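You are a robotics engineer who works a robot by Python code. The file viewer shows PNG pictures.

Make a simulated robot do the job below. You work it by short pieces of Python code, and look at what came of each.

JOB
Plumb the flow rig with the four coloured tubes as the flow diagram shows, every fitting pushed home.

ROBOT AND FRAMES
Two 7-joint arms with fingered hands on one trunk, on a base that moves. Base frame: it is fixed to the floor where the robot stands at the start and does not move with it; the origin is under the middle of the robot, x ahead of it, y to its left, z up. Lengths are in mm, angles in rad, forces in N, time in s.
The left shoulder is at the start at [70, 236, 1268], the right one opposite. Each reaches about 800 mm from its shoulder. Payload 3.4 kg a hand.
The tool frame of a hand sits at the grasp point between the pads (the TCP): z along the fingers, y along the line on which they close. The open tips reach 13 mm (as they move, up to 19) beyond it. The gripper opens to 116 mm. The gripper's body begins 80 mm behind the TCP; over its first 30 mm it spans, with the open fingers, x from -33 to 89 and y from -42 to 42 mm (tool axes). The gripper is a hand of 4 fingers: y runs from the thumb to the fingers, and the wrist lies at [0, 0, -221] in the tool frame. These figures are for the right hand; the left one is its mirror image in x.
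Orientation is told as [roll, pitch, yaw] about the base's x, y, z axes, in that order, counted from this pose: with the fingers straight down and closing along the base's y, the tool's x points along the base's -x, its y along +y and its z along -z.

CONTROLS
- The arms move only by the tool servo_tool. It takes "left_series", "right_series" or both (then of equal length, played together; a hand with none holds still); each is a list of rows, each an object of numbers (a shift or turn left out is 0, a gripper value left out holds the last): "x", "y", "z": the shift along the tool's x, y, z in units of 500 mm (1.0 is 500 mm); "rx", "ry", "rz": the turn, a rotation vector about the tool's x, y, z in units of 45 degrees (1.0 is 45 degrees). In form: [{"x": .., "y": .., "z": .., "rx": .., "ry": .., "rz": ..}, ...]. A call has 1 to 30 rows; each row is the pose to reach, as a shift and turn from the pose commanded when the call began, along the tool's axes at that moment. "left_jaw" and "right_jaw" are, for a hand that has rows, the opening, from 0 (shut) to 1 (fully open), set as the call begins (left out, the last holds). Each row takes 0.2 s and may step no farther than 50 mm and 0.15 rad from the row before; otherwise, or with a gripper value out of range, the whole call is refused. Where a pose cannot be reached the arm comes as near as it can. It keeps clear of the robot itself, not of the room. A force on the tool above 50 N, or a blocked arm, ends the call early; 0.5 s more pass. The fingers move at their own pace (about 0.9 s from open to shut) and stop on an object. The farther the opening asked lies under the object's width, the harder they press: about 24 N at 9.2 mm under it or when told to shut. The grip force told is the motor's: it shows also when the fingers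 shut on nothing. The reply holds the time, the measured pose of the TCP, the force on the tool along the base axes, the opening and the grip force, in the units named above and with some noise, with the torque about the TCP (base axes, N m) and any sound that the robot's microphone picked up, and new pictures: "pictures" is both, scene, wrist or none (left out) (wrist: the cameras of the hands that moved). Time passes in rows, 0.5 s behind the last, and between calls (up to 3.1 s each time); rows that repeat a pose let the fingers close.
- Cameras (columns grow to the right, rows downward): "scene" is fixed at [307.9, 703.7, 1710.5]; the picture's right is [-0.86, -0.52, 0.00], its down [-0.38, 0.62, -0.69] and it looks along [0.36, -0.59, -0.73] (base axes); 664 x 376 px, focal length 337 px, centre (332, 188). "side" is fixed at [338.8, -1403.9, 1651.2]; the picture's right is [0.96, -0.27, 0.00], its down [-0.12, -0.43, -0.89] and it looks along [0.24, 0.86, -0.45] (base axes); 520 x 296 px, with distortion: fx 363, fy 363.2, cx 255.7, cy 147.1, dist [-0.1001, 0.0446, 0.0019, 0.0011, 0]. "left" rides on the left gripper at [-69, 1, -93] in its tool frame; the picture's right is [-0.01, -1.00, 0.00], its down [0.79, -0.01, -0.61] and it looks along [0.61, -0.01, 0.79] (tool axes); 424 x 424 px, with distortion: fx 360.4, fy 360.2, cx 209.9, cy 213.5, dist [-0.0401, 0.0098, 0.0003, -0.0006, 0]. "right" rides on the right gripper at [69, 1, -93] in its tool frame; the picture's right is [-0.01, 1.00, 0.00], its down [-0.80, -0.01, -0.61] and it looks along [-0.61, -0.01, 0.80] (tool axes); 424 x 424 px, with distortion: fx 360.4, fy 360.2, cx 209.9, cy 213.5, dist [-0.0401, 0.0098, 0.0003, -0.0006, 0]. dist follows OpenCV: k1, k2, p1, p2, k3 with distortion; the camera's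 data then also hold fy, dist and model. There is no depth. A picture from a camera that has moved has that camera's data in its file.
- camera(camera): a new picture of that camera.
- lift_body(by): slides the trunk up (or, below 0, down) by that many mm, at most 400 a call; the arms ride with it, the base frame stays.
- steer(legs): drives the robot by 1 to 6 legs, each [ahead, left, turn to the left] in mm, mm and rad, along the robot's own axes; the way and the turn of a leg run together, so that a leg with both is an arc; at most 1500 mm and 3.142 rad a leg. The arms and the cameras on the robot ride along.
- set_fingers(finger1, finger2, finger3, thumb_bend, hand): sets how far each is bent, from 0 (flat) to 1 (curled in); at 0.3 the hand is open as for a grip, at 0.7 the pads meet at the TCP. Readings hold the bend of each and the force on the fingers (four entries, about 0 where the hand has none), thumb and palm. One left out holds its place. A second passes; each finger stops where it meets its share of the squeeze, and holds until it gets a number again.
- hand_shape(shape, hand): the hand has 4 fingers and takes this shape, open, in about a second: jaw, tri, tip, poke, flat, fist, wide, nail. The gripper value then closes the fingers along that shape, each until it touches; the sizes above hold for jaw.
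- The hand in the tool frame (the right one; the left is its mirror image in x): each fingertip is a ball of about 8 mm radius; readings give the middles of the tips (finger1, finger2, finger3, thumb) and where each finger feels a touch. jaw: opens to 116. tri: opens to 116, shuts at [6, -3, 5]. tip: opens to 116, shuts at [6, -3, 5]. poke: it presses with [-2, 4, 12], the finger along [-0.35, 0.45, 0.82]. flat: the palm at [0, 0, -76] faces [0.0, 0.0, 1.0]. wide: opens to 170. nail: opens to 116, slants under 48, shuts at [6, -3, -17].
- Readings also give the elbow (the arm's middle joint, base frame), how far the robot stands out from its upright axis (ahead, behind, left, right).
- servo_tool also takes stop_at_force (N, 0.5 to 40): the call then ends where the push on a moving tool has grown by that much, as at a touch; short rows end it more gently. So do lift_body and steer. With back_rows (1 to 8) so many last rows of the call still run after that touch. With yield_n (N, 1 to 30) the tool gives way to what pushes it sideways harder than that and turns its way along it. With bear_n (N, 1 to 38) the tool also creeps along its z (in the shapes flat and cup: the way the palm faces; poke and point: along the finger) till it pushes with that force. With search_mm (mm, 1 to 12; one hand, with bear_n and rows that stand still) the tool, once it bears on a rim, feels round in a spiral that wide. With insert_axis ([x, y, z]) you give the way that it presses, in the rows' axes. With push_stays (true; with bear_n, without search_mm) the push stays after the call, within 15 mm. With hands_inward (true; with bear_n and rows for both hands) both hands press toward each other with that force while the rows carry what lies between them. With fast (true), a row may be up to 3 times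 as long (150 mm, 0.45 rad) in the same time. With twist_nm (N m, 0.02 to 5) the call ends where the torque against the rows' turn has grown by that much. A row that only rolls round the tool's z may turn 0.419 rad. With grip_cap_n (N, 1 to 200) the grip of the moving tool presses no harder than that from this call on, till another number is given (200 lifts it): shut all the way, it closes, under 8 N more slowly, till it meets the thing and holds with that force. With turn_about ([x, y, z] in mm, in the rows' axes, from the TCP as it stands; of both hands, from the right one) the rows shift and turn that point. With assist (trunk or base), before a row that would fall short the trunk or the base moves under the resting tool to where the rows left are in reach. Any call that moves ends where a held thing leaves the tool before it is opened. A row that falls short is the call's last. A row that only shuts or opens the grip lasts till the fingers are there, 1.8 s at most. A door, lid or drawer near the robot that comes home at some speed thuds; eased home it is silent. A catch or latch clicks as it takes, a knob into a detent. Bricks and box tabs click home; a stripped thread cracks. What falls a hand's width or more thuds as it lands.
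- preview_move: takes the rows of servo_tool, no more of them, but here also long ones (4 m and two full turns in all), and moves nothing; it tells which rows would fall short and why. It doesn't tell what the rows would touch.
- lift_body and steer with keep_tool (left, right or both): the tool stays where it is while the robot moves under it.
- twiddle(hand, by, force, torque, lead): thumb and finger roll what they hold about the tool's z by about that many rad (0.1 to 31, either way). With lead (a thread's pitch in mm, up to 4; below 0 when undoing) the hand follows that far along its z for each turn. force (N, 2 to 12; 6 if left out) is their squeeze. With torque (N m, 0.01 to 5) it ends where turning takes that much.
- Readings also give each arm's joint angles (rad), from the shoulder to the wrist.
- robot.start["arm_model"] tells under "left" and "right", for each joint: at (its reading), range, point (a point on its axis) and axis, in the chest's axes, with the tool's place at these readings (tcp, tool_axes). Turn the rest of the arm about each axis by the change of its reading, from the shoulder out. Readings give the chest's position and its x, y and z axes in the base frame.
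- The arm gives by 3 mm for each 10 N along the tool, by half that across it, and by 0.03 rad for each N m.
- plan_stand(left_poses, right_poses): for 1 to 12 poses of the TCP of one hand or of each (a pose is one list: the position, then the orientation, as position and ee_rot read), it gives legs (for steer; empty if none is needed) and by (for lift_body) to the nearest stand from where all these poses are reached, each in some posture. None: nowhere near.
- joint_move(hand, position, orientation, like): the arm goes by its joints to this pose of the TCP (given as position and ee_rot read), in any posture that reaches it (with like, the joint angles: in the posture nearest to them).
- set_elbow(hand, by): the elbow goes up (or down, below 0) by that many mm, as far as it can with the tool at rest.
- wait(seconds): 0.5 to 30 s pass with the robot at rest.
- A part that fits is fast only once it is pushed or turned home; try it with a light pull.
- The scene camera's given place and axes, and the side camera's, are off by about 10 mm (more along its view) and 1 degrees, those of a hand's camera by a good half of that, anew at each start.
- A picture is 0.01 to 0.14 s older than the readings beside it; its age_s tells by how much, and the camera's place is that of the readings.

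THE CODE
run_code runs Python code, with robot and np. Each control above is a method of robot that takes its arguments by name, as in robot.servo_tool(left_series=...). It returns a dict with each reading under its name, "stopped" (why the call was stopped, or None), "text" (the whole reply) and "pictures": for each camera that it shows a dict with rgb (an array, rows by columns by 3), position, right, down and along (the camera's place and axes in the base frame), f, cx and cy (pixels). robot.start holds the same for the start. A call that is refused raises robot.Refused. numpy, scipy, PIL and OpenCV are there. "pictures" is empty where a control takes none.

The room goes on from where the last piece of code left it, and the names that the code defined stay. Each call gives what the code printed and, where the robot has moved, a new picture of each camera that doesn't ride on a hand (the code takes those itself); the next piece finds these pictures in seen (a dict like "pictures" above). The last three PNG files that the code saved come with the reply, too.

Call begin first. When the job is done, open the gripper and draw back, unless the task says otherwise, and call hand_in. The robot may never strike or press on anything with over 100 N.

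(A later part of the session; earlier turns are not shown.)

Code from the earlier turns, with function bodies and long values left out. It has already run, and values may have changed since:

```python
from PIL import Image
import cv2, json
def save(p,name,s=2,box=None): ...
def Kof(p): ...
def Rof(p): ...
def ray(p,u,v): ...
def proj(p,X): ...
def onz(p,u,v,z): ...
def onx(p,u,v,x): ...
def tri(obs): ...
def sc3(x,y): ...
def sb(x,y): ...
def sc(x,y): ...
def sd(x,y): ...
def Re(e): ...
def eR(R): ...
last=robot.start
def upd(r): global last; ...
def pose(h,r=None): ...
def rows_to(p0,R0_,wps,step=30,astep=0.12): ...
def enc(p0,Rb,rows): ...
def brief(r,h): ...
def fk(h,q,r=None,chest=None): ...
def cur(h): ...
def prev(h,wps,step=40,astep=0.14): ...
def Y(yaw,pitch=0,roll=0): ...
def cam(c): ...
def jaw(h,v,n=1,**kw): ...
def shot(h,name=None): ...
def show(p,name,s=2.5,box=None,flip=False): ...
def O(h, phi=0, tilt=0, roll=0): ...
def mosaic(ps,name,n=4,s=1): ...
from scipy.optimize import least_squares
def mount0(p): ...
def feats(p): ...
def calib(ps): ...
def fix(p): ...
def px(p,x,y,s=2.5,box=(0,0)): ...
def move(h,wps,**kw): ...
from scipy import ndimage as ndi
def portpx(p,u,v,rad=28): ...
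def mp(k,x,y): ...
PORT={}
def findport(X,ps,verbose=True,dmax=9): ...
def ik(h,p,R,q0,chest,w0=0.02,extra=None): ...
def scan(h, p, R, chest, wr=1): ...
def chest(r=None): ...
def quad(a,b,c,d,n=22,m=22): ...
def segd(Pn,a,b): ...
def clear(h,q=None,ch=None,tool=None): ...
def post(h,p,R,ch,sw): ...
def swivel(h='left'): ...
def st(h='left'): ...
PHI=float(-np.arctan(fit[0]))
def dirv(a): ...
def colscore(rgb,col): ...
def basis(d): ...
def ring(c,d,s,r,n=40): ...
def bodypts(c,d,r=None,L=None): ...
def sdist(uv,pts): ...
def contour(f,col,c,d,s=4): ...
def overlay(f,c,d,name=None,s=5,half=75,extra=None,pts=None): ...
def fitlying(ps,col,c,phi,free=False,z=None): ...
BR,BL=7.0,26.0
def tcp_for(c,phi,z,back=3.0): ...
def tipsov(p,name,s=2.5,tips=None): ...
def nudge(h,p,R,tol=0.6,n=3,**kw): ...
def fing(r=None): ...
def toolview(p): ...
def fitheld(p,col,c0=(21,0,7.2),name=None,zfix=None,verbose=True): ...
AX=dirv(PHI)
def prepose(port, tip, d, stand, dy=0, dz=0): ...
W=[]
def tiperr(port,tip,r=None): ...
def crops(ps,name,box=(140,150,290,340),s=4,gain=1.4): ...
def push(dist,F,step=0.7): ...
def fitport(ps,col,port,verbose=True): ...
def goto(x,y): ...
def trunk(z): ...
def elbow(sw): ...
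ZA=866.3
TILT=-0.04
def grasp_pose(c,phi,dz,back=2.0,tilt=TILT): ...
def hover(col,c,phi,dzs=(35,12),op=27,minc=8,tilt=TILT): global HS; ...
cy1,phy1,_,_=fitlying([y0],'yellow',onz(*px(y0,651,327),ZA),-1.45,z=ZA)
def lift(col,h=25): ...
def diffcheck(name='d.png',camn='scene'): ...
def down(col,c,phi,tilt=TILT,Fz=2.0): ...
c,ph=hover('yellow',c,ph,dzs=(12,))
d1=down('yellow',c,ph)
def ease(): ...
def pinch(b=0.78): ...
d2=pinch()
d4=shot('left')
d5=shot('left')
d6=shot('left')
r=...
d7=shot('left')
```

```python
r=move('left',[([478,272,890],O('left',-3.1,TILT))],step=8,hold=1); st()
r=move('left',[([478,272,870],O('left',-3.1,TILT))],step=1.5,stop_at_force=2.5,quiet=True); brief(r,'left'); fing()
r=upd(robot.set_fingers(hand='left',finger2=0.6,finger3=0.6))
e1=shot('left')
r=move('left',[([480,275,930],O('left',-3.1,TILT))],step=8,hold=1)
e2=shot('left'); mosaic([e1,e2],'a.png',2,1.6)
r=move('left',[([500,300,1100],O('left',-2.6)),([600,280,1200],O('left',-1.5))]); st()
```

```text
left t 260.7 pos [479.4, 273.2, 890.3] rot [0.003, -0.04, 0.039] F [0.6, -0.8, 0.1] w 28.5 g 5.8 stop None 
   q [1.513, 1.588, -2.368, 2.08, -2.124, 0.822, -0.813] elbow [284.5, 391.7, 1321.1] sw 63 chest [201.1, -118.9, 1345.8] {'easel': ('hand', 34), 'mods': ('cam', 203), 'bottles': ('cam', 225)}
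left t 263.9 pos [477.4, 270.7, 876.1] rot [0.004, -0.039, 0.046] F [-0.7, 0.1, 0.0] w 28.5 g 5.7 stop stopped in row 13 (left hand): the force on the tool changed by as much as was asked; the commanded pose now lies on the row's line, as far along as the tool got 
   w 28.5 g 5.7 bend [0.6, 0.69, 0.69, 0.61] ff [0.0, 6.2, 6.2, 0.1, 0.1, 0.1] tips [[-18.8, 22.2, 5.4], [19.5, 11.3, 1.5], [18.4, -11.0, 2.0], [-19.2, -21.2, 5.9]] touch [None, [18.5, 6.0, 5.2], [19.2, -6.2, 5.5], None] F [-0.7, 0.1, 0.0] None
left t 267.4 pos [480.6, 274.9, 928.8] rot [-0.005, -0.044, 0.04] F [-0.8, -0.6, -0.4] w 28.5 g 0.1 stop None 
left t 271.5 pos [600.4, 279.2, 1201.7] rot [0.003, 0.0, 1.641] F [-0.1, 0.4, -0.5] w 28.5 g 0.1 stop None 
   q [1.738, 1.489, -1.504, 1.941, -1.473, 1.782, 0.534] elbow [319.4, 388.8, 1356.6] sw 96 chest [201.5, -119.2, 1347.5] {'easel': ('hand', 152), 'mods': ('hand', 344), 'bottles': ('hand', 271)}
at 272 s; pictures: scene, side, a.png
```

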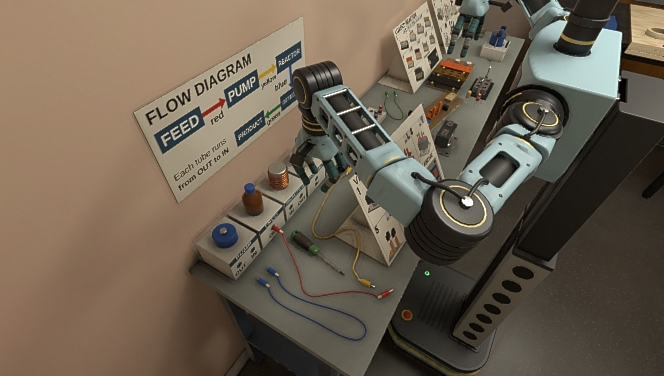

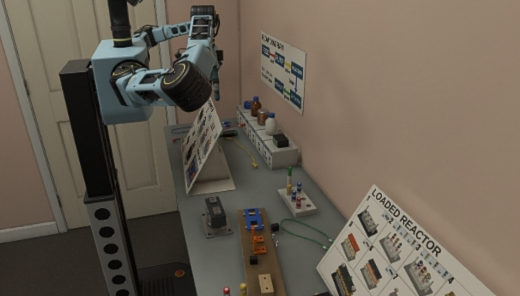

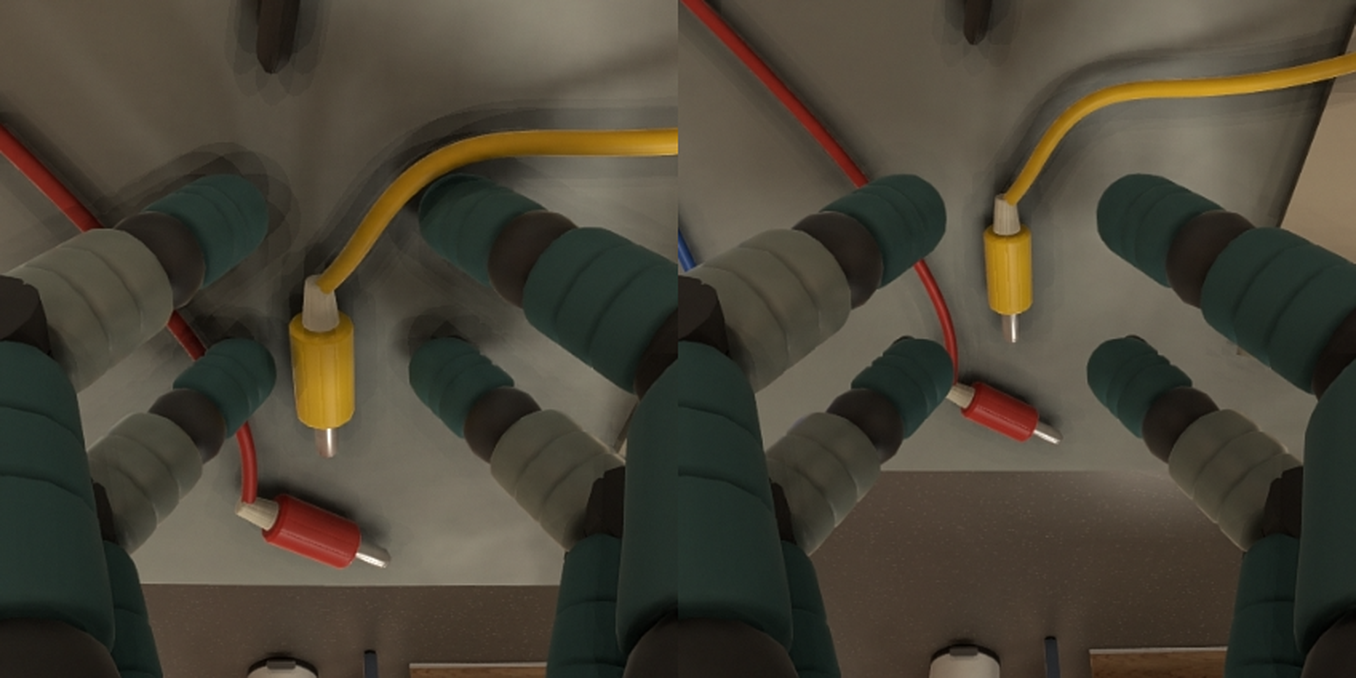

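```python
phi=-1.45
r=move('left',[([690,60,1200],O('left',phi))]); elbow(58); st()
r=move('left',[([690,-40,1080],O('left',phi))],step=25)
r=move('left',[([695,-55,990],O('left',phi))],step=20,hold=1); elbow(55); st()
y0=shot('left'); show(y0,'a.png')
cy1,phy1,_,_=fitlying([y0],'yellow',cy1,phy1,z=ZA)
```

```text
left t 273.9 pos [688.7, 60.5, 1200.2] rot [-0.002, 0.002, 1.69] F [0.3, 0.8, -0.3] w 28.5 g 0.1 stop None 
   q [2.257, 0.632, -2.227, 1.686, -1.047, 1.33, 0.929] elbow [463.4, 259.9, 1480.2] sw 59 chest [202.2, -119.6, 1343.8] {'easel': ('hand', 167), 'mods': ('hand', 312), 'bottles': ('hand', 224)}
left t 277.7 pos [691.6, -38.2, 1082.3] rot [-0.002, 0.002, 1.69] F [0.0, -0.9, -0.9] w 28.5 g 0.1 stop None 
left t 279.4 pos [694.5, -52.1, 988.2] rot [-0.003, -0.007, 1.697] F [1.1, 0.4, -0.2] w 28.5 g 0.1 stop None 
   q [1.737, 0.243, -2.222, 1.442, -1.302, 1.002, 1.196] elbow [539.4, 159.6, 1368.1] sw 57 chest [203.6, -120.0, 1341.0] {'easel': ('hand', 90), 'mods': ('hand', 113), 'bottles': ('hand', 98)}
fit [719.2 -83.2 866.3] phi -1.393 r 7.00 L 26.00 med 0.52
at 280 s; pictures: scene, side, a.png
```

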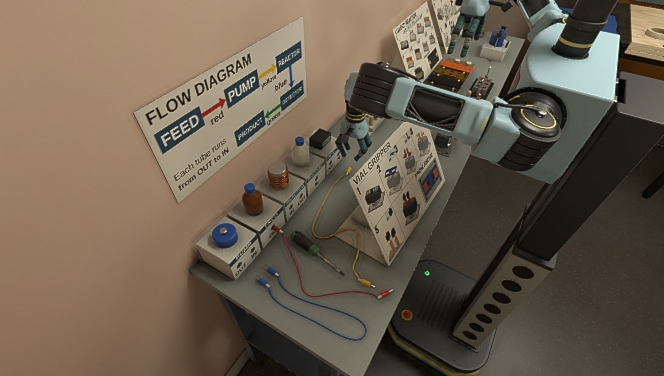

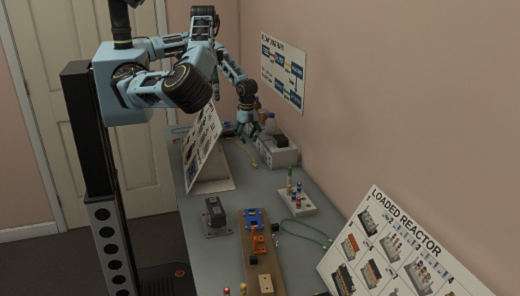

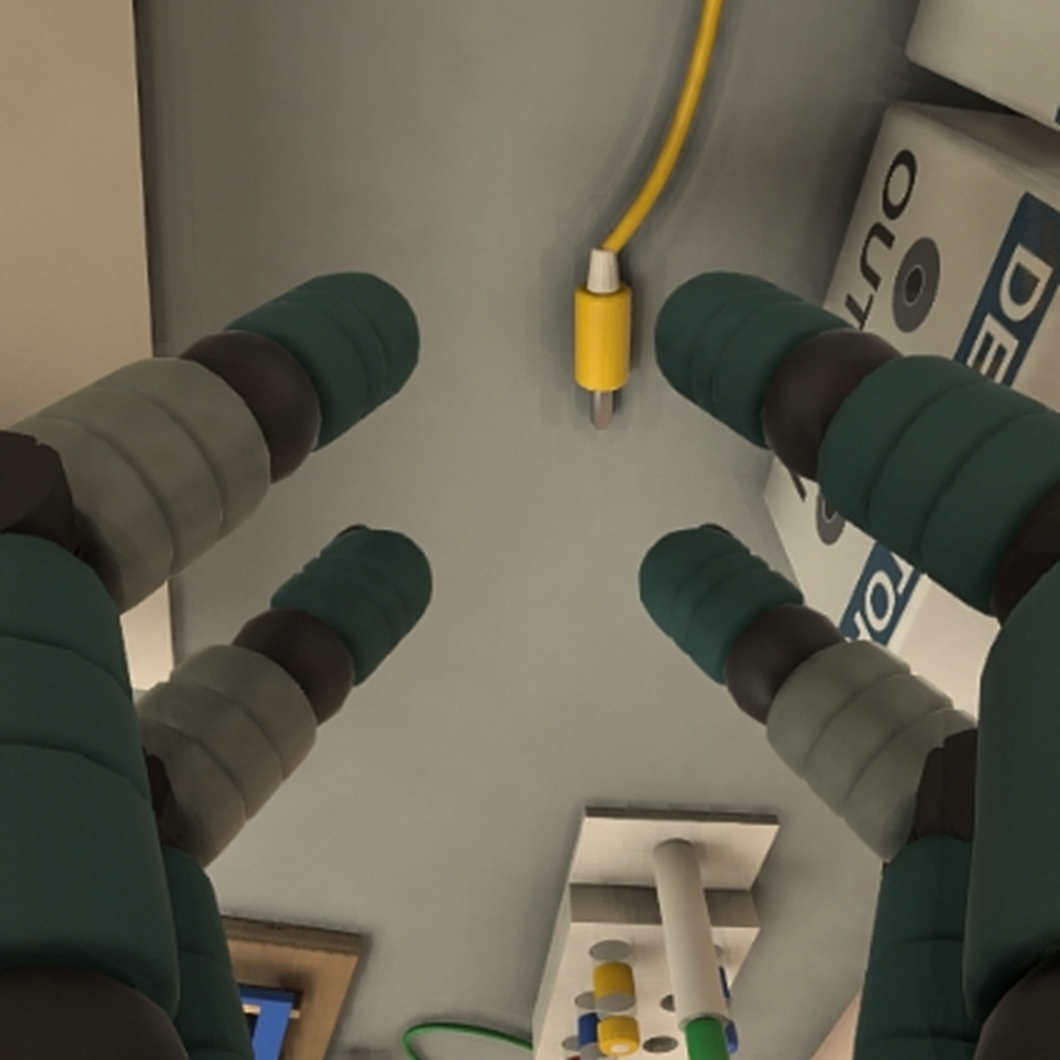

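```python
R=O('left',0.0,-0.03)
r=move('left',[([700,-80,1000],O('left',-0.7)),([715,-83,960],R)],step=15); elbow(55); st()
r=upd(robot.set_fingers(hand='left',finger2=0.69,finger3=0.69))
r=move('left',[([720,-82,900],R)],step=10,hold=1); st()
n1=shot('left'); fitlying([n1],'yellow',cy1,phy1,z=ZA)
r=move('left',[([720,-82,877],R)],step=2,stop_at_force=3); fing(); st()
n2=shot('left')
if not r['stopped']:
    r=move('left',[([690,-82,877],R)],step=2,stop_at_force=5); fing(); st()
n3=shot('left')
r=move('left',[([694,-82,878],R),([696,-82,930],R)],step=6,hold=1)
n4=shot('left'); mosaic([n1,n2,n3,n4],'a.png',2,1.4)
```

```text
left t 283.4 pos [715.4, -85.0, 960.6] rot [0.005, -0.032, 3.142] F [-0.4, -0.3, -0.6] w 28.5 g 0.0 stop None 
   q [1.623, 0.07, -2.248, 1.143, -1.166, 1.005, 2.498] elbow [545.1, 113.0, 1340.6] sw 55 chest [203.4, -121.7, 1343.9] {'easel': ('cam', 85), 'mods': ('hand', 77), 'bottles': ('hand', 99)}
left t 286.2 pos [720.0, -80.2, 899.6] rot [0.004, -0.03, 3.139] F [-1.1, 0.0, -0.3] w 28.5 g 0.0 stop None 
   q [1.41, 0.007, -2.218, 0.904, -1.241, 0.983, 2.41] elbow [534.6, 95.1, 1286.1] sw 60 chest [204.0, -120.9, 1346.4] {'easel': ('fore', 56), 'mods': ('hand', 23), 'bottles': ('hand', 91)}
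fit [719.8 -84.5 866.3] phi -1.403 r 7.00 L 26.00 med 0.27
left t 289.6 pos [719.5, -81.7, 877.8] rot [-0.005, -0.028, -3.134] F [-0.1, 0.5, -0.4] w 28.5 g 0.2 stop None 
   w 28.5 g 0.2 bend [0.6, 0.69, 0.69, 0.61] ff [0.0, 0.0, 0.0, 0.0, 0.1, 0.0] tips [[-18.8, 22.2, 5.4], [19.1, 9.0, 4.4], [18.7, -9.5, 6.3], [-19.2, -21.2, 5.9]] touch None F [-0.1, 0.5, -0.4] None
   q [1.347, -0.03, -2.227, 0.815, -1.246, 0.969, 2.389] elbow [530.3, 85.6, 1272.6] sw 60 chest [203.9, -121.0, 1346.4] {'easel': ('fore', 40), 'mods': ('hand', 12), 'bottles': ('wrist', 88)}
left t 293.7 pos [690.1, -78.7, 877.5] rot [0.004, -0.022, 3.14] F [0.5, -0.6, -0.4] w 28.5 g 0.1 stop None 
   w 28.5 g 0.1 bend [0.6, 0.69, 0.69, 0.61] ff [0.0, 0.1, 0.1, 0.1, 0.1, 0.0] tips [[-18.8, 22.2, 5.4], [19.1, 9.0, 4.4], [18.7, -9.5, 6.3], [-19.2, -21.2, 5.9]] touch None F [0.5, -0.6, -0.4] None
   q [1.415, 0.052, -2.25, 1.066, -1.33, 0.904, 2.548] elbow [537.0, 110.1, 1283.7] sw 60 chest [202.8, -121.3, 1343.5] {'easel': ('fore', 35), 'mods': ('hand', 40), 'bottles': ('wrist', 106)}
left t 296.7 pos [695.2, -82.8, 929.9] rot [-0.001, -0.036, 3.139] F [-0.3, -0.2, -0.8] w 28.5 g 0.0 stop None
at 297 s; pictures: scene, side, a.png
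```

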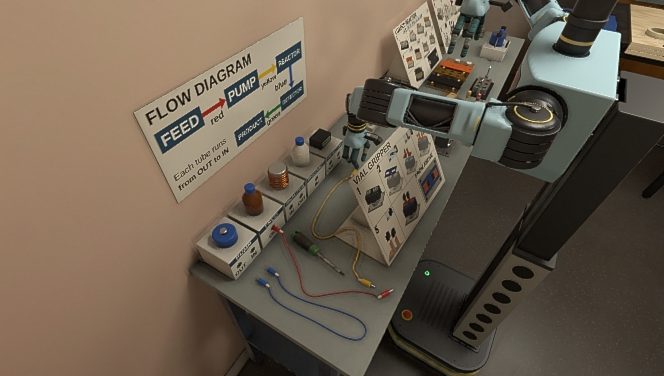

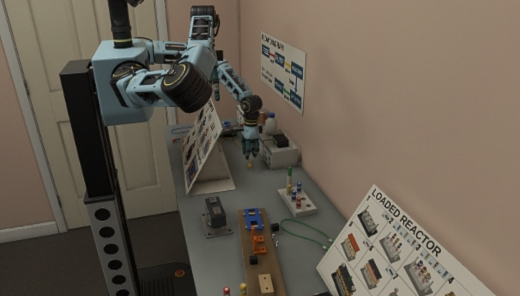

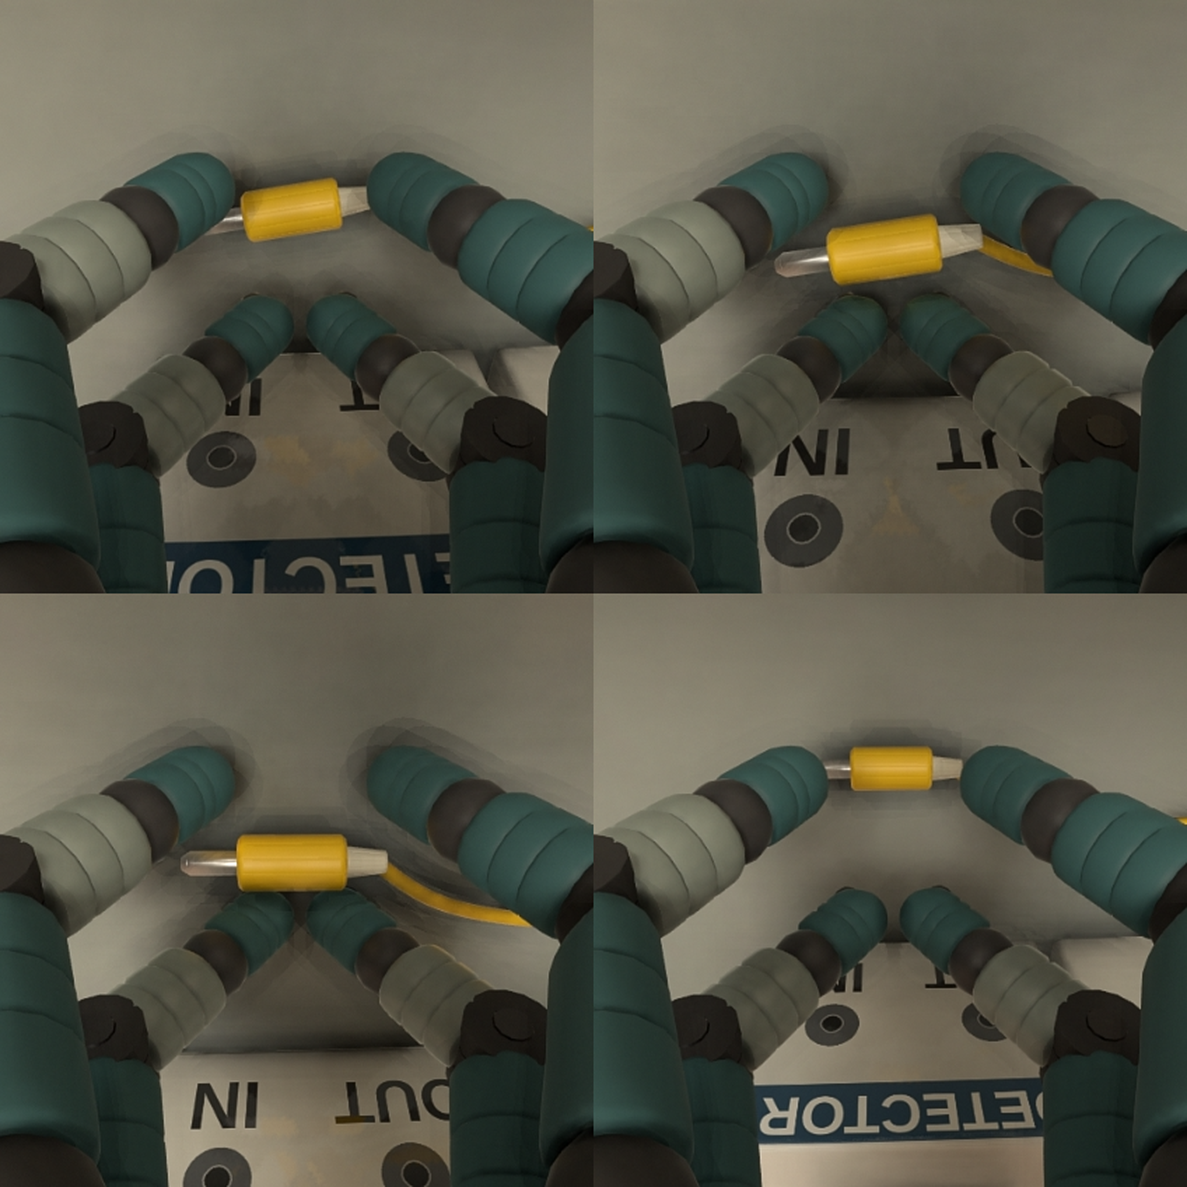

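```python
c,ph,_,_=fitlying([n4],'yellow',[696,-83,ZA],-1.57,z=ZA)
r=move('left',[([696,-75,985],O('left',0)),([694,-65,985],O('left',ph))],jaw=27/116,step=15); elbow(55); st()
c,ph=hover('yellow',c,ph,dzs=(45,14))
d1=down('yellow',c,ph,Fz=0.9)
ease(); d2=pinch()
if min(last['left_finger forces'][1:3])>4.5:
    d3=lift('yellow'); crops([d1,d2,d3],'a.png',box=(140,130,290,310),s=3,gain=1.1)
```

```text
fit [696.7 -82.5 866.3] phi -1.567 r 7.00 L 26.00 med 0.36
left t 301.3 pos [694.5, -66.8, 983.5] rot [0.002, 0.002, 1.572] F [-0.9, -1.0, -0.6] w 26.1 g 0.3 stop None 
   q [1.723, 0.188, -2.243, 1.389, -1.26, 0.977, 1.056] elbow [542.6, 145.9, 1369.7] sw 56 chest [202.9, -121.0, 1343.9] {'easel': ('hand', 92), 'mods': ('hand', 108), 'bottles': ('cam', 92)}
left t 304.1 pos [696.3, -61.2, 920.4] rot [0.001, -0.043, 1.572] F [-0.4, 1.0, 0.1] w 26.1 g 0.1 stop None 
   q [1.525, 0.134, -2.222, 1.22, -1.389, 0.977, 1.051] elbow [539.7, 129.7, 1317.9] sw 60 chest [204.2, -120.8, 1346.8] {'easel': ('fore', 65), 'mods': ('hand', 57), 'bottles': ('cam', 84)}
fit [695.4 -83.7 866.3] phi -1.575 r 7.00 L 26.00 med 0.50
left t 305.7 pos [695.6, -62.5, 889.6] rot [-0.001, -0.036, 1.572] F [0.6, -0.5, -0.6] w 26.1 g 0.1 stop None 
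   q [1.443, 0.098, -2.234, 1.129, -1.407, 0.937, 1.028] elbow [540.0, 120.8, 1296.0] sw 60 chest [204.2, -120.7, 1346.9] {'easel': ('fore', 45), 'mods': ('hand', 41), 'bottles': ('cam', 86)}
fit [695.9 -83.6 866.3] phi -1.576 r 7.00 L 26.00 med 0.31
   z 874.9 F [0.28, 0.15, -0.09] ff [0.0, 0.1, 0.4, 0.0, 0.0] [None, None, [23.1, -23.1, 14.1], None]
   z 874.1 F [0.15, -0.46, 2.43] ff [0.0, 1.2, 1.6, 0.0, 0.0] [None, [23.4, 22.7, 14.3], [23.3, -22.9, 13.6], None]
   q [1.398, 0.077, -2.236, 1.068, -1.408, 0.923, 0.995] elbow [538.8, 115.4, 1282.9] sw 61 chest [203.7, -120.9, 1346.9] {'easel': ('fore', 35), 'mods': ('hand', 35), 'bottles': ('cam', 85)}
held centre [21.3  0.4  7.9] yaw -0.009 pitch(down+) 0.007 tip [48.3  0.1  8.1] med 0.27
   z 874.1 F [-0.02, -0.2, 0.89] ff [0.1, 0.5, 0.0, 0.0, 0.1]
   z 876.4 F [-0.55, -0.27, 0.4] ff [0.0, 0.1, 0.0, 0.0, 0.0]
   w 28.4 g 7.0 bend [0.6, 0.68, 0.68, 0.61] ff [0.1, 7.1, 6.7, 0.0, 0.0, 0.0] tips [[-18.8, 22.2, 5.4], [19.2, 11.0, 3.0], [19.1, -11.5, 3.6], [-19.2, -21.2, 5.9]] touch [None, [19.3, 5.8, 5.8], [18.7, -6.9, 4.6], None] F [0.4, -0.5, -0.1] [0.01, 0.13, 0.14]
left t 314.1 pos [696.0, -61.3, 901.2] rot [-0.001, -0.039, 1.562] F [-0.3, -0.2, 0.5] w 28.4 g 6.9 stop None 
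   w 28.4 g 6.9 bend [0.6, 0.68, 0.68, 0.61] ff [0.0, 7.0, 6.6, 0.1, 0.1, 0.0] tips [[-18.8, 22.2, 5.4], [19.2, 11.0, 3.0], [19.1, -11.5, 3.6], [-19.2, -21.2, 5.9]] touch [None, [18.9, 7.1, 4.7], [19.1, -6.9, 4.8], None] F [-0.3, -0.2, 0.5] [-0.05, 0.1, 0.17]
held centre [21.8 -0.2  8.8] yaw 0.011 pitch(down+) -0.059 tip [48.8  0.1  7.2] med 0.42
at 315 s; pictures: scene, side, a.png
```

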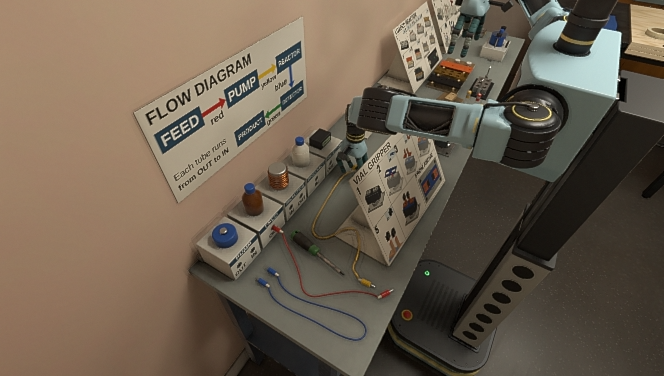

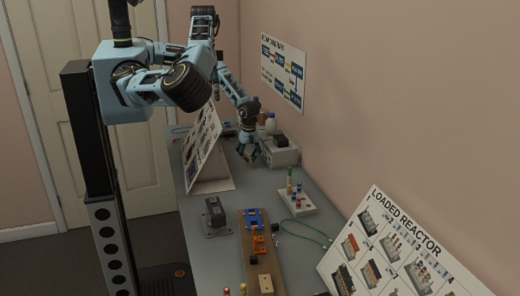

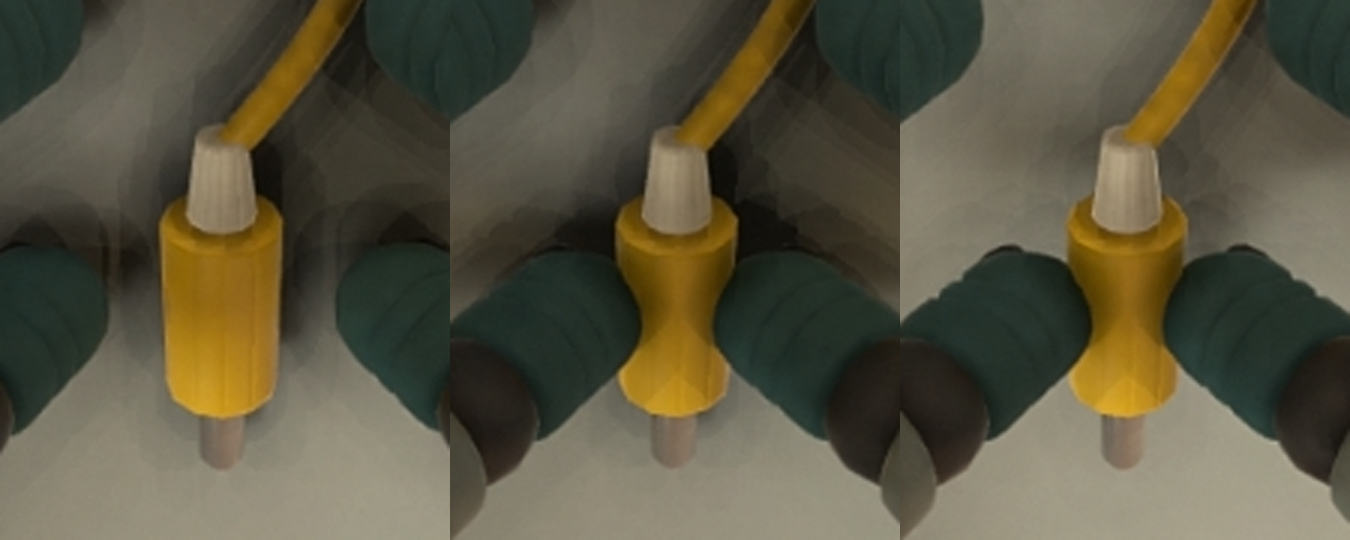

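```python
r=move('left',[([692,-50,970],O('left',-1.5,TILT)),([690,40,1030],O('left',-1.0,TILT)),([690,140,1030],O('left',-0.3,TILT))],step=15,hold=1); fing(); st()
elbow(60)
def approach(name,col,tip,d,stands=((40,40),(25,8),(9,0))):
    global W
    W=[]
    for stand,dz in stands:
        p,R=prepose(PORT[name],tip,d,stand,dz=dz)
        r=move('left',[(p,R)],step=10,hold=2,quiet=True)
        if r['stopped']: print('STOP',r['stopped']); return
        W.append(shot('left'))
    fing(); st()
    X,L=findport(PORT[name],W); print('prior',PORT[name]); fitheld(W[-1],col,name='b.png')
    mosaic(W,'a.png',len(W),1.2); return X
d=np.array([1,0.0,-0.04]);d/=np.linalg.norm(d); tip=np.array([48.6,0,6.2])
if not r['stopped']: X=approach('Rin','yellow',tip,d)
```

```text
left t 319.8 pos [688.7, 137.5, 1028.4] rot [-0.004, -0.035, 2.842] F [0.3, -0.5, -0.5] w 28.4 g 6.2 stop None 
   w 28.4 g 6.2 bend [0.6, 0.68, 0.68, 0.61] ff [0.0, 6.7, 6.2, 0.0, 0.0, 0.0] tips [[-18.8, 22.2, 5.4], [19.2, 11.0, 3.0], [19.1, -11.5, 3.6], [-19.2, -21.2, 5.9]] touch [None, [18.9, 6.2, 5.5], [19.0, -6.7, 5.1], None] F [0.3, -0.5, -0.5] None
   q [1.834, 0.817, -2.203, 1.655, -1.401, 1.161, 2.011] elbow [469.6, 299.7, 1380.2] sw 66 chest [202.8, -118.6, 1341.7] {'easel': ('cam', 30), 'mods': ('hand', 149), 'bottles': ('hand', 87)}
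   w 28.4 g 6.6 bend [0.6, 0.69, 0.68, 0.61] ff [0.1, 6.5, 6.1, 0.0, 0.0, 0.1] tips [[-18.8, 22.2, 5.4], [19.2, 11.0, 3.0], [19.1, -11.5, 3.6], [-19.2, -21.2, 5.9]] touch [None, [19.5, 5.4, 5.5], [18.8, -7.6, 4.8], None] F [0.5, 0.3, 0.5] [-0.02, 0.19, 0.06]
   q [1.461, 0.737, -2.126, 1.248, -1.417, 0.977, 2.065] elbow [482.2, 284.7, 1308.4] sw 63 chest [203.5, -119.7, 1349.6] {'easel': ('fore', 54), 'mods': ('hand', 36), 'bottles': ('hand', 34)}
too few 0
prior [770.1 191.7 906.1]
held centre [21.6 -0.4  9.3] yaw -0.009 pitch(down+) 0.003 tip [48.6 -0.6  9.3] med 0.42
at 327 s; pictures: scene, side, b.png, a.png
```

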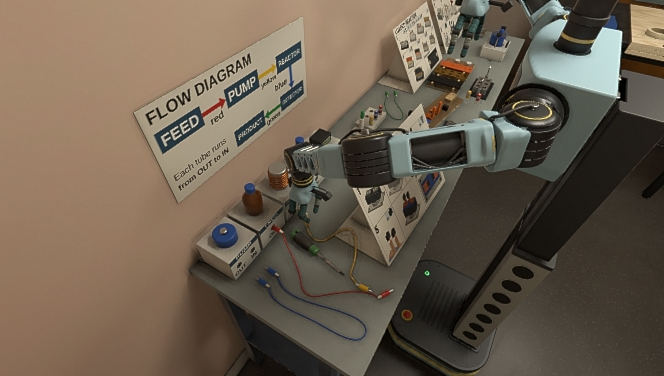

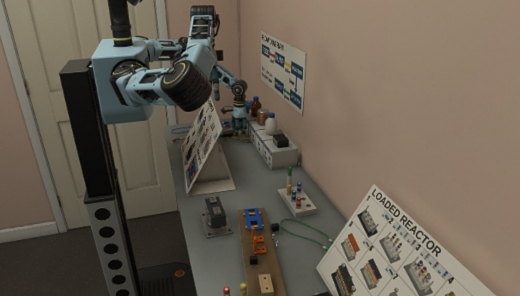

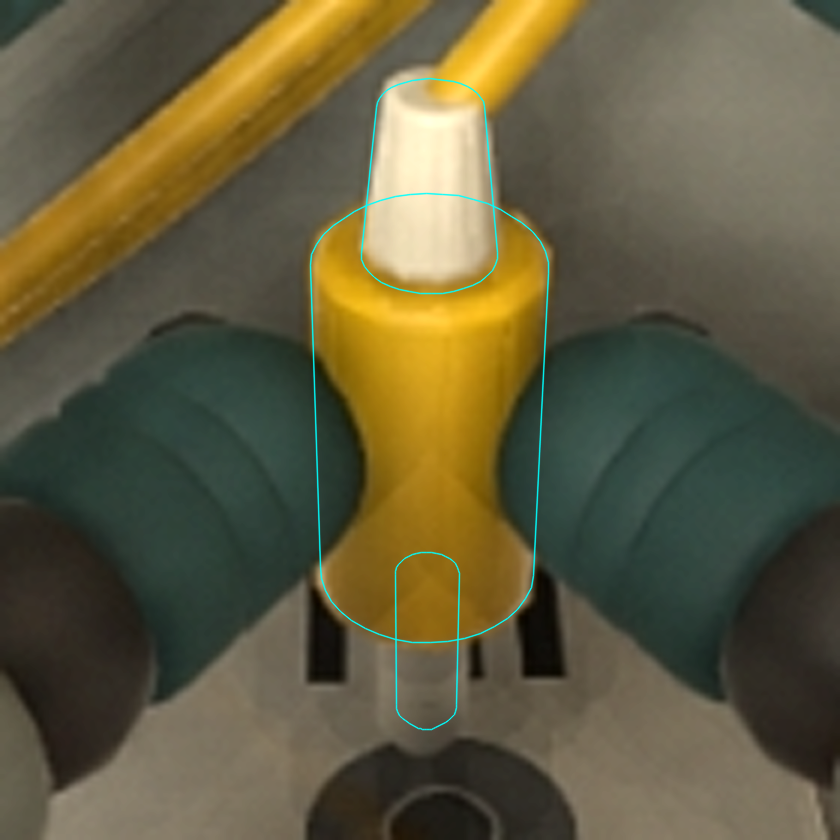

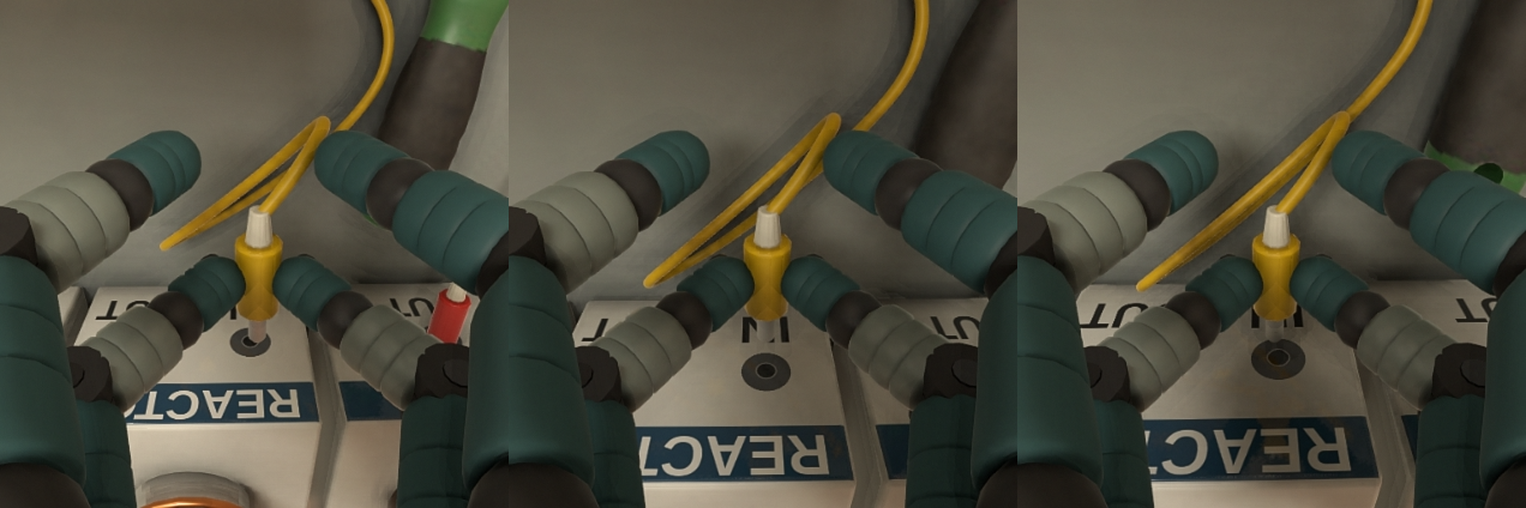

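```python
def holepx(p,X):
    f=fix(p); u,v=proj(f,X)[0]
    g=cv2.cvtColor(np.asarray(p['rgb']),cv2.COLOR_RGB2GRAY).astype(np.float32)
    best=None
    rin=ring(X,AX,0,1.6,12);rl=ring(X,AX,0,3.55,24);rg=ring(X,AX,0,6.5,24);ro=ring(X,AX,0,8.3,32);rw=ring(X,AX,0,10.0,32)
    Q=[proj(f,k) for k in (rin,rl,rg,ro,rw)]
    def sm(q,du,dv): return ndi.map_coordinates(g,[q[:,1]+dv,q[:,0]+du],order=1)
    for du in np.arange(-9,9.1,0.5):
        for dv in np.arange(-9,9.1,0.5):
            a,b,c_,o,w=[sm(q,du,dv) for q in Q]
            sc_=np.mean(np.clip(w-o,-10,30))+np.mean(np.clip(b-c_,-10,15))*1.5+np.clip(np.median(c_)-a.mean(),-10,15)
            if best is None or sc_>best[0]: best=(sc_,du,dv)
    return u+best[1],v+best[2],best[0]
def localport(name,ps):
    X0=PORT[name]; out=[]
    for p in ps:
        u,v,s_=holepx(p,X0); o,w=ray(fix(p),u,v); X=o+w*((X0-o)@AX)/(w@AX); out.append(X); print('   port',X,'score %.0f'%s_)
    return out
Xs=localport('Rin',W); X=Xs[-1].copy(); X[2]=(Xs[-1][2]+906.1)/2
print(tiperr(X,tip))
def enter(X,tip,d):
    p,R=prepose(X,tip,d,4)
    r=move('left',[(p,R)],step=3,hold=1,quiet=True); print('   pre',tiperr(X,tip))
    a=shot('left')
    p,R=prepose(X,tip,d,-9)
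    r=move('left',[(p,R)],step=1.0,stop_at_force=4,quiet=True); brief(r,'left'); fing(); print('   in',tiperr(X,tip))
    b=shot('left'); crops([a,b],'a.png'); return b
tip=np.array([48.6,-0.3,7.0]); d=np.array([1,-0.005,-0.03]);d/=np.linalg.norm(d)
q2=enter(X,tip,d)
```

```text
port [770.1 191.6 907.3] score 50
   port [770.  192.9 904.3] score 55
   port [770.1 191.6 906.9] score 46
[-7.9 -1.3  0.2]
   pre [-3.9  0.5 -0.5]
left t 331.3 pos [728.6, 191.8, 916.1] rot [0.002, -0.027, -3.129] F [-2.6, -0.3, 0.2] w 28.4 g 5.5 stop None 
   w 28.4 g 5.5 bend [0.6, 0.69, 0.69, 0.61] ff [0.0, 5.5, 5.5, 0.0, 0.1, 0.0] tips [[-18.8, 22.2, 5.4], [19.2, 11.0, 3.0], [19.0, -11.3, 1.9], [-19.2, -21.2, 5.9]] touch [None, [18.4, 5.7, 6.0], [17.7, -5.9, 5.4], None] F [-2.6, -0.3, 0.2] None
   in [6.9 0.9 1.3]
at 332 s; pictures: scene, side, a.png
```

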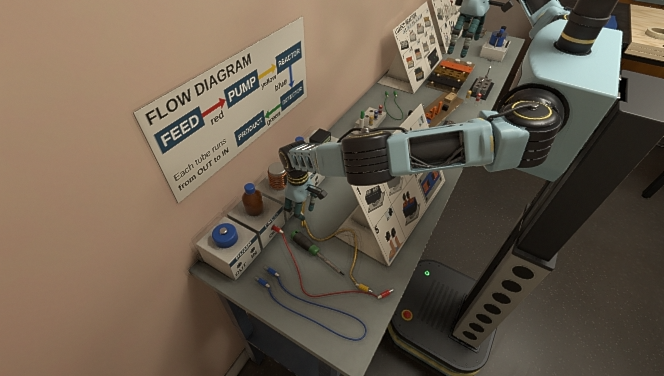

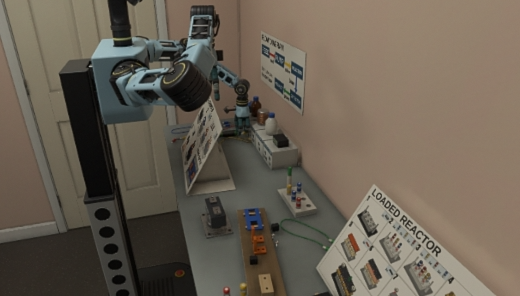

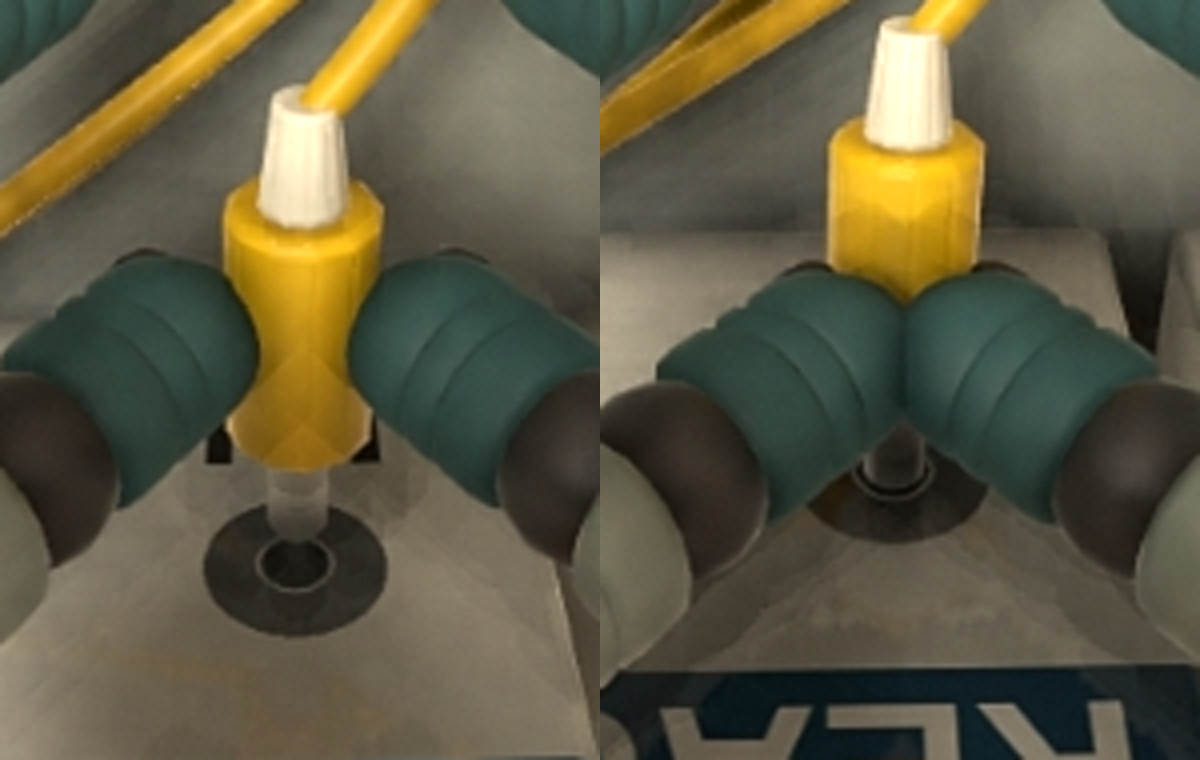

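```python
q3=shot('left'); fing(); brief(last,'left')
u,v,s_=holepx(q3,X); f=fix(q3); o,w=ray(f,u,v); Xq=o+w*((X-o)@AX)/(w@AX); print(Xq,s_)
Image.fromarray(np.hstack([overlay(f,Xq-AX*(13+g),AX,s=3,half=90,extra=ring(Xq,AX,0,9,12)) for g in (9,11,13)])).save('a.png')
```

```text
w 28.4 g 0.0 bend [0.6, 0.72, 0.72, 0.61] ff [0.1, 0.0, 0.0, 0.1, 0.0, 0.1] tips [[-18.8, 22.2, 5.4], [18.8, 5.9, 0.3], [18.9, -7.8, -0.2], [-19.2, -21.2, 5.9]] touch None F [-0.4, -0.2, 0.9] [-0.94, 0.47, 1.16]
left t 332.3 pos [730.0, 191.3, 915.4] rot [0.003, -0.024, -3.128] F [-0.4, -0.2, 0.9] w 28.4 g 0.0 stop None 
[770.  192.3 903.9] 19.988617
at 332 s; pictures: scene, side, a.png
```

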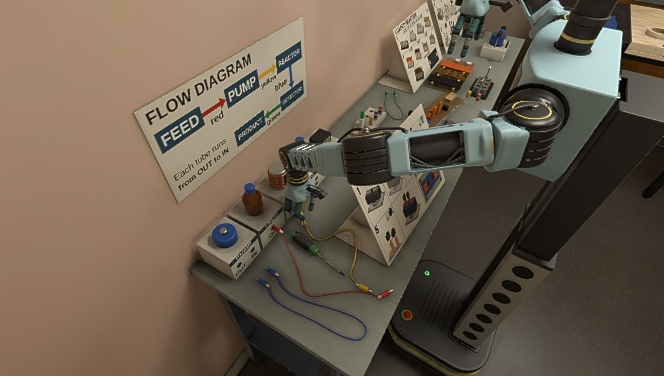

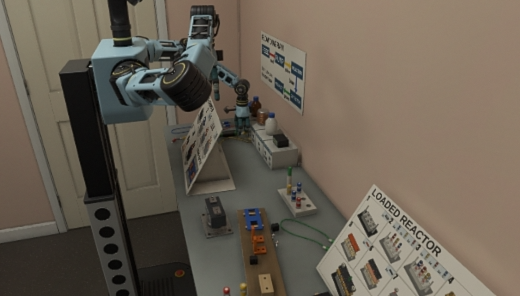

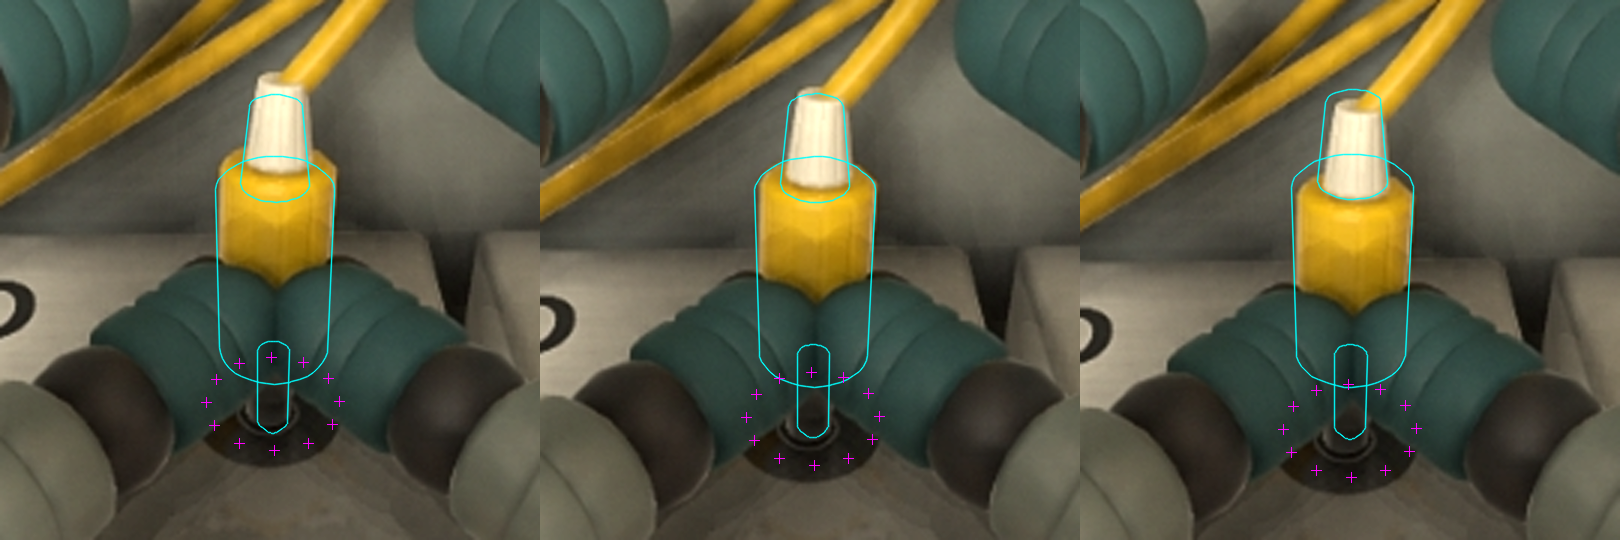

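```python
r=upd(robot.set_fingers(hand='left',finger2=0.6,finger3=0.6)); fing()
q4=shot('left')
def fitport2(ps,col,name,g0=8,pic=None):
    # uses the ring seen in the same picture as the reference; gap, droop and yaw are free
    out=[]
    for p in ps:
        f=fix(p); X0=PORT[name]; u,v,s_=holepx(p,X0); o,w=ray(f,u,v); X=o+w*((X0-o)@AX)/(w@AX)
        k=contour(f,col,X-AX*(BL/2+g0),AX)
        def un(x):
            dd=dirv(PHI+x[1])+np.array([0,0,x[2]]); dd/=np.linalg.norm(dd); return X-dd*(BL/2+x[0]),dd
        x=[g0,0.001,0.001]
        for fs_ in (3,0.7): s=least_squares(lambda x:sdist(proj(f,bodypts(*un(x))),k),x,loss='cauchy',f_scale=fs_,x_scale=[1,.05,.05]); x=s.x
        print('port',X,'score %.0f gap %.1f yaw %.3f droop %.3f med %.2f'%(s_,*s.x,np.median(abs(s.fun))))
        out.append((f,*un(s.x),s.x[0],X))
    if pic: Image.fromarray(np.hstack([overlay(f,c_,d_,s=4,half=85,extra=ring(X,AX,0,9,12)) for f,c_,d_,g,X in out])).save(pic)
    return out
o=fitport2([q4],'yellow','Rin',g0=12,pic='a.png')
```

```text
w 28.4 g 0.0 bend [0.6, 0.6, 0.6, 0.61] ff [0.1, 0.0, 0.0, 0.1, 0.0, 0.0] tips [[-18.8, 22.2, 5.4], [19.1, 22.9, 4.8], [18.8, -23.0, 4.7], [-19.2, -21.2, 5.9]] touch None F [-0.8, -0.4, -0.7] [-0.27, 0.02, 0.45]
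port [770.1 191.5 906.4] score 31 gap 8.2 yaw -0.064 droop 0.499 med 0.86
at 334 s; pictures: scene, side, a.png
```

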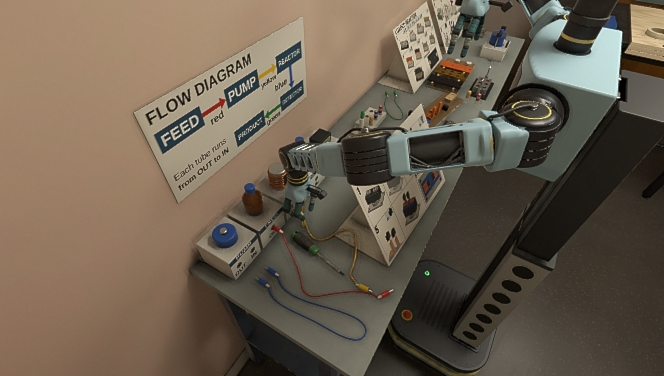

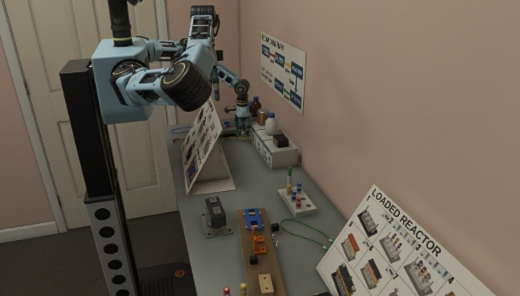

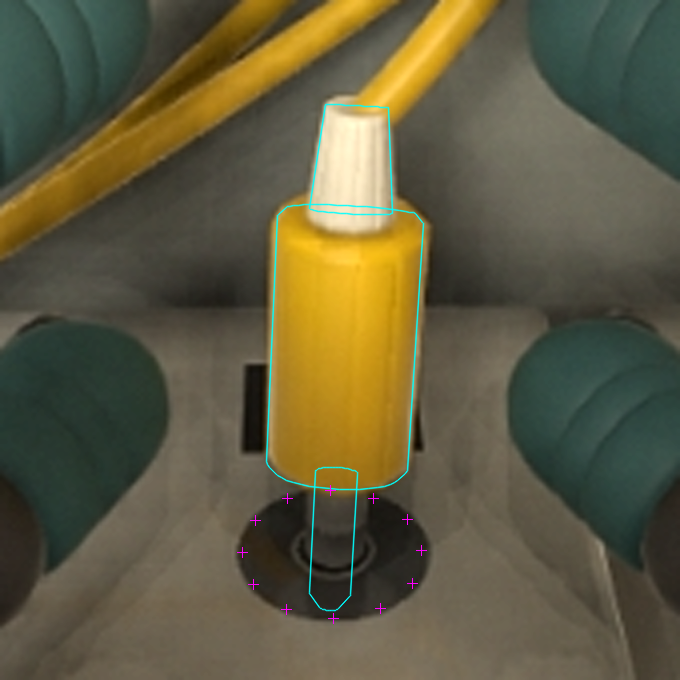

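```python
r=upd(robot.set_fingers(hand='left',finger1=0.53,thumb_bend=0.53)); fing()
R=O('left',PHI,0)
p=np.array([742.5,191.0,903.5])-R@np.array([19,0,4.5])
r=move('left',[(p,R)],step=2,hold=2); fing()
q5=shot('left')
o=fitport2([q5],'yellow','Rin',g0=12)
crops([q4,q5],'a.png',box=(130,120,300,330),s=4)
```

```text
w 49.5 g 0.0 bend [0.53, 0.6, 0.6, 0.53] ff [0.1, 0.0, 0.0, 0.0, 0.0, 0.0] tips [[-18.9, 32.0, 5.1], [19.1, 22.9, 4.8], [18.8, -23.0, 4.7], [-18.5, -32.1, 4.4]] touch None F [0.2, -0.9, 0.1] [0.15, -0.12, -0.15]
left t 336.2 pos [722.2, 191.6, 908.8] rot [-0.002, -0.004, -3.122] F [0.5, -0.2, -0.1] w 49.5 g 0.1 stop None 
   w 49.5 g 0.1 bend [0.53, 0.6, 0.6, 0.53] ff [0.0, 0.0, 0.0, 0.1, 0.1, 0.0] tips [[-18.9, 32.0, 5.1], [19.1, 22.9, 4.8], [18.8, -23.0, 4.7], [-18.5, -32.1, 4.4]] touch None F [0.5, -0.2, -0.1] [-0.19, 0.36, 0.0]
port [770.  192.5 905.6] score 26 gap 8.5 yaw -0.064 droop 0.410 med 0.68
at 337 s; pictures: scene, side, a.png
```

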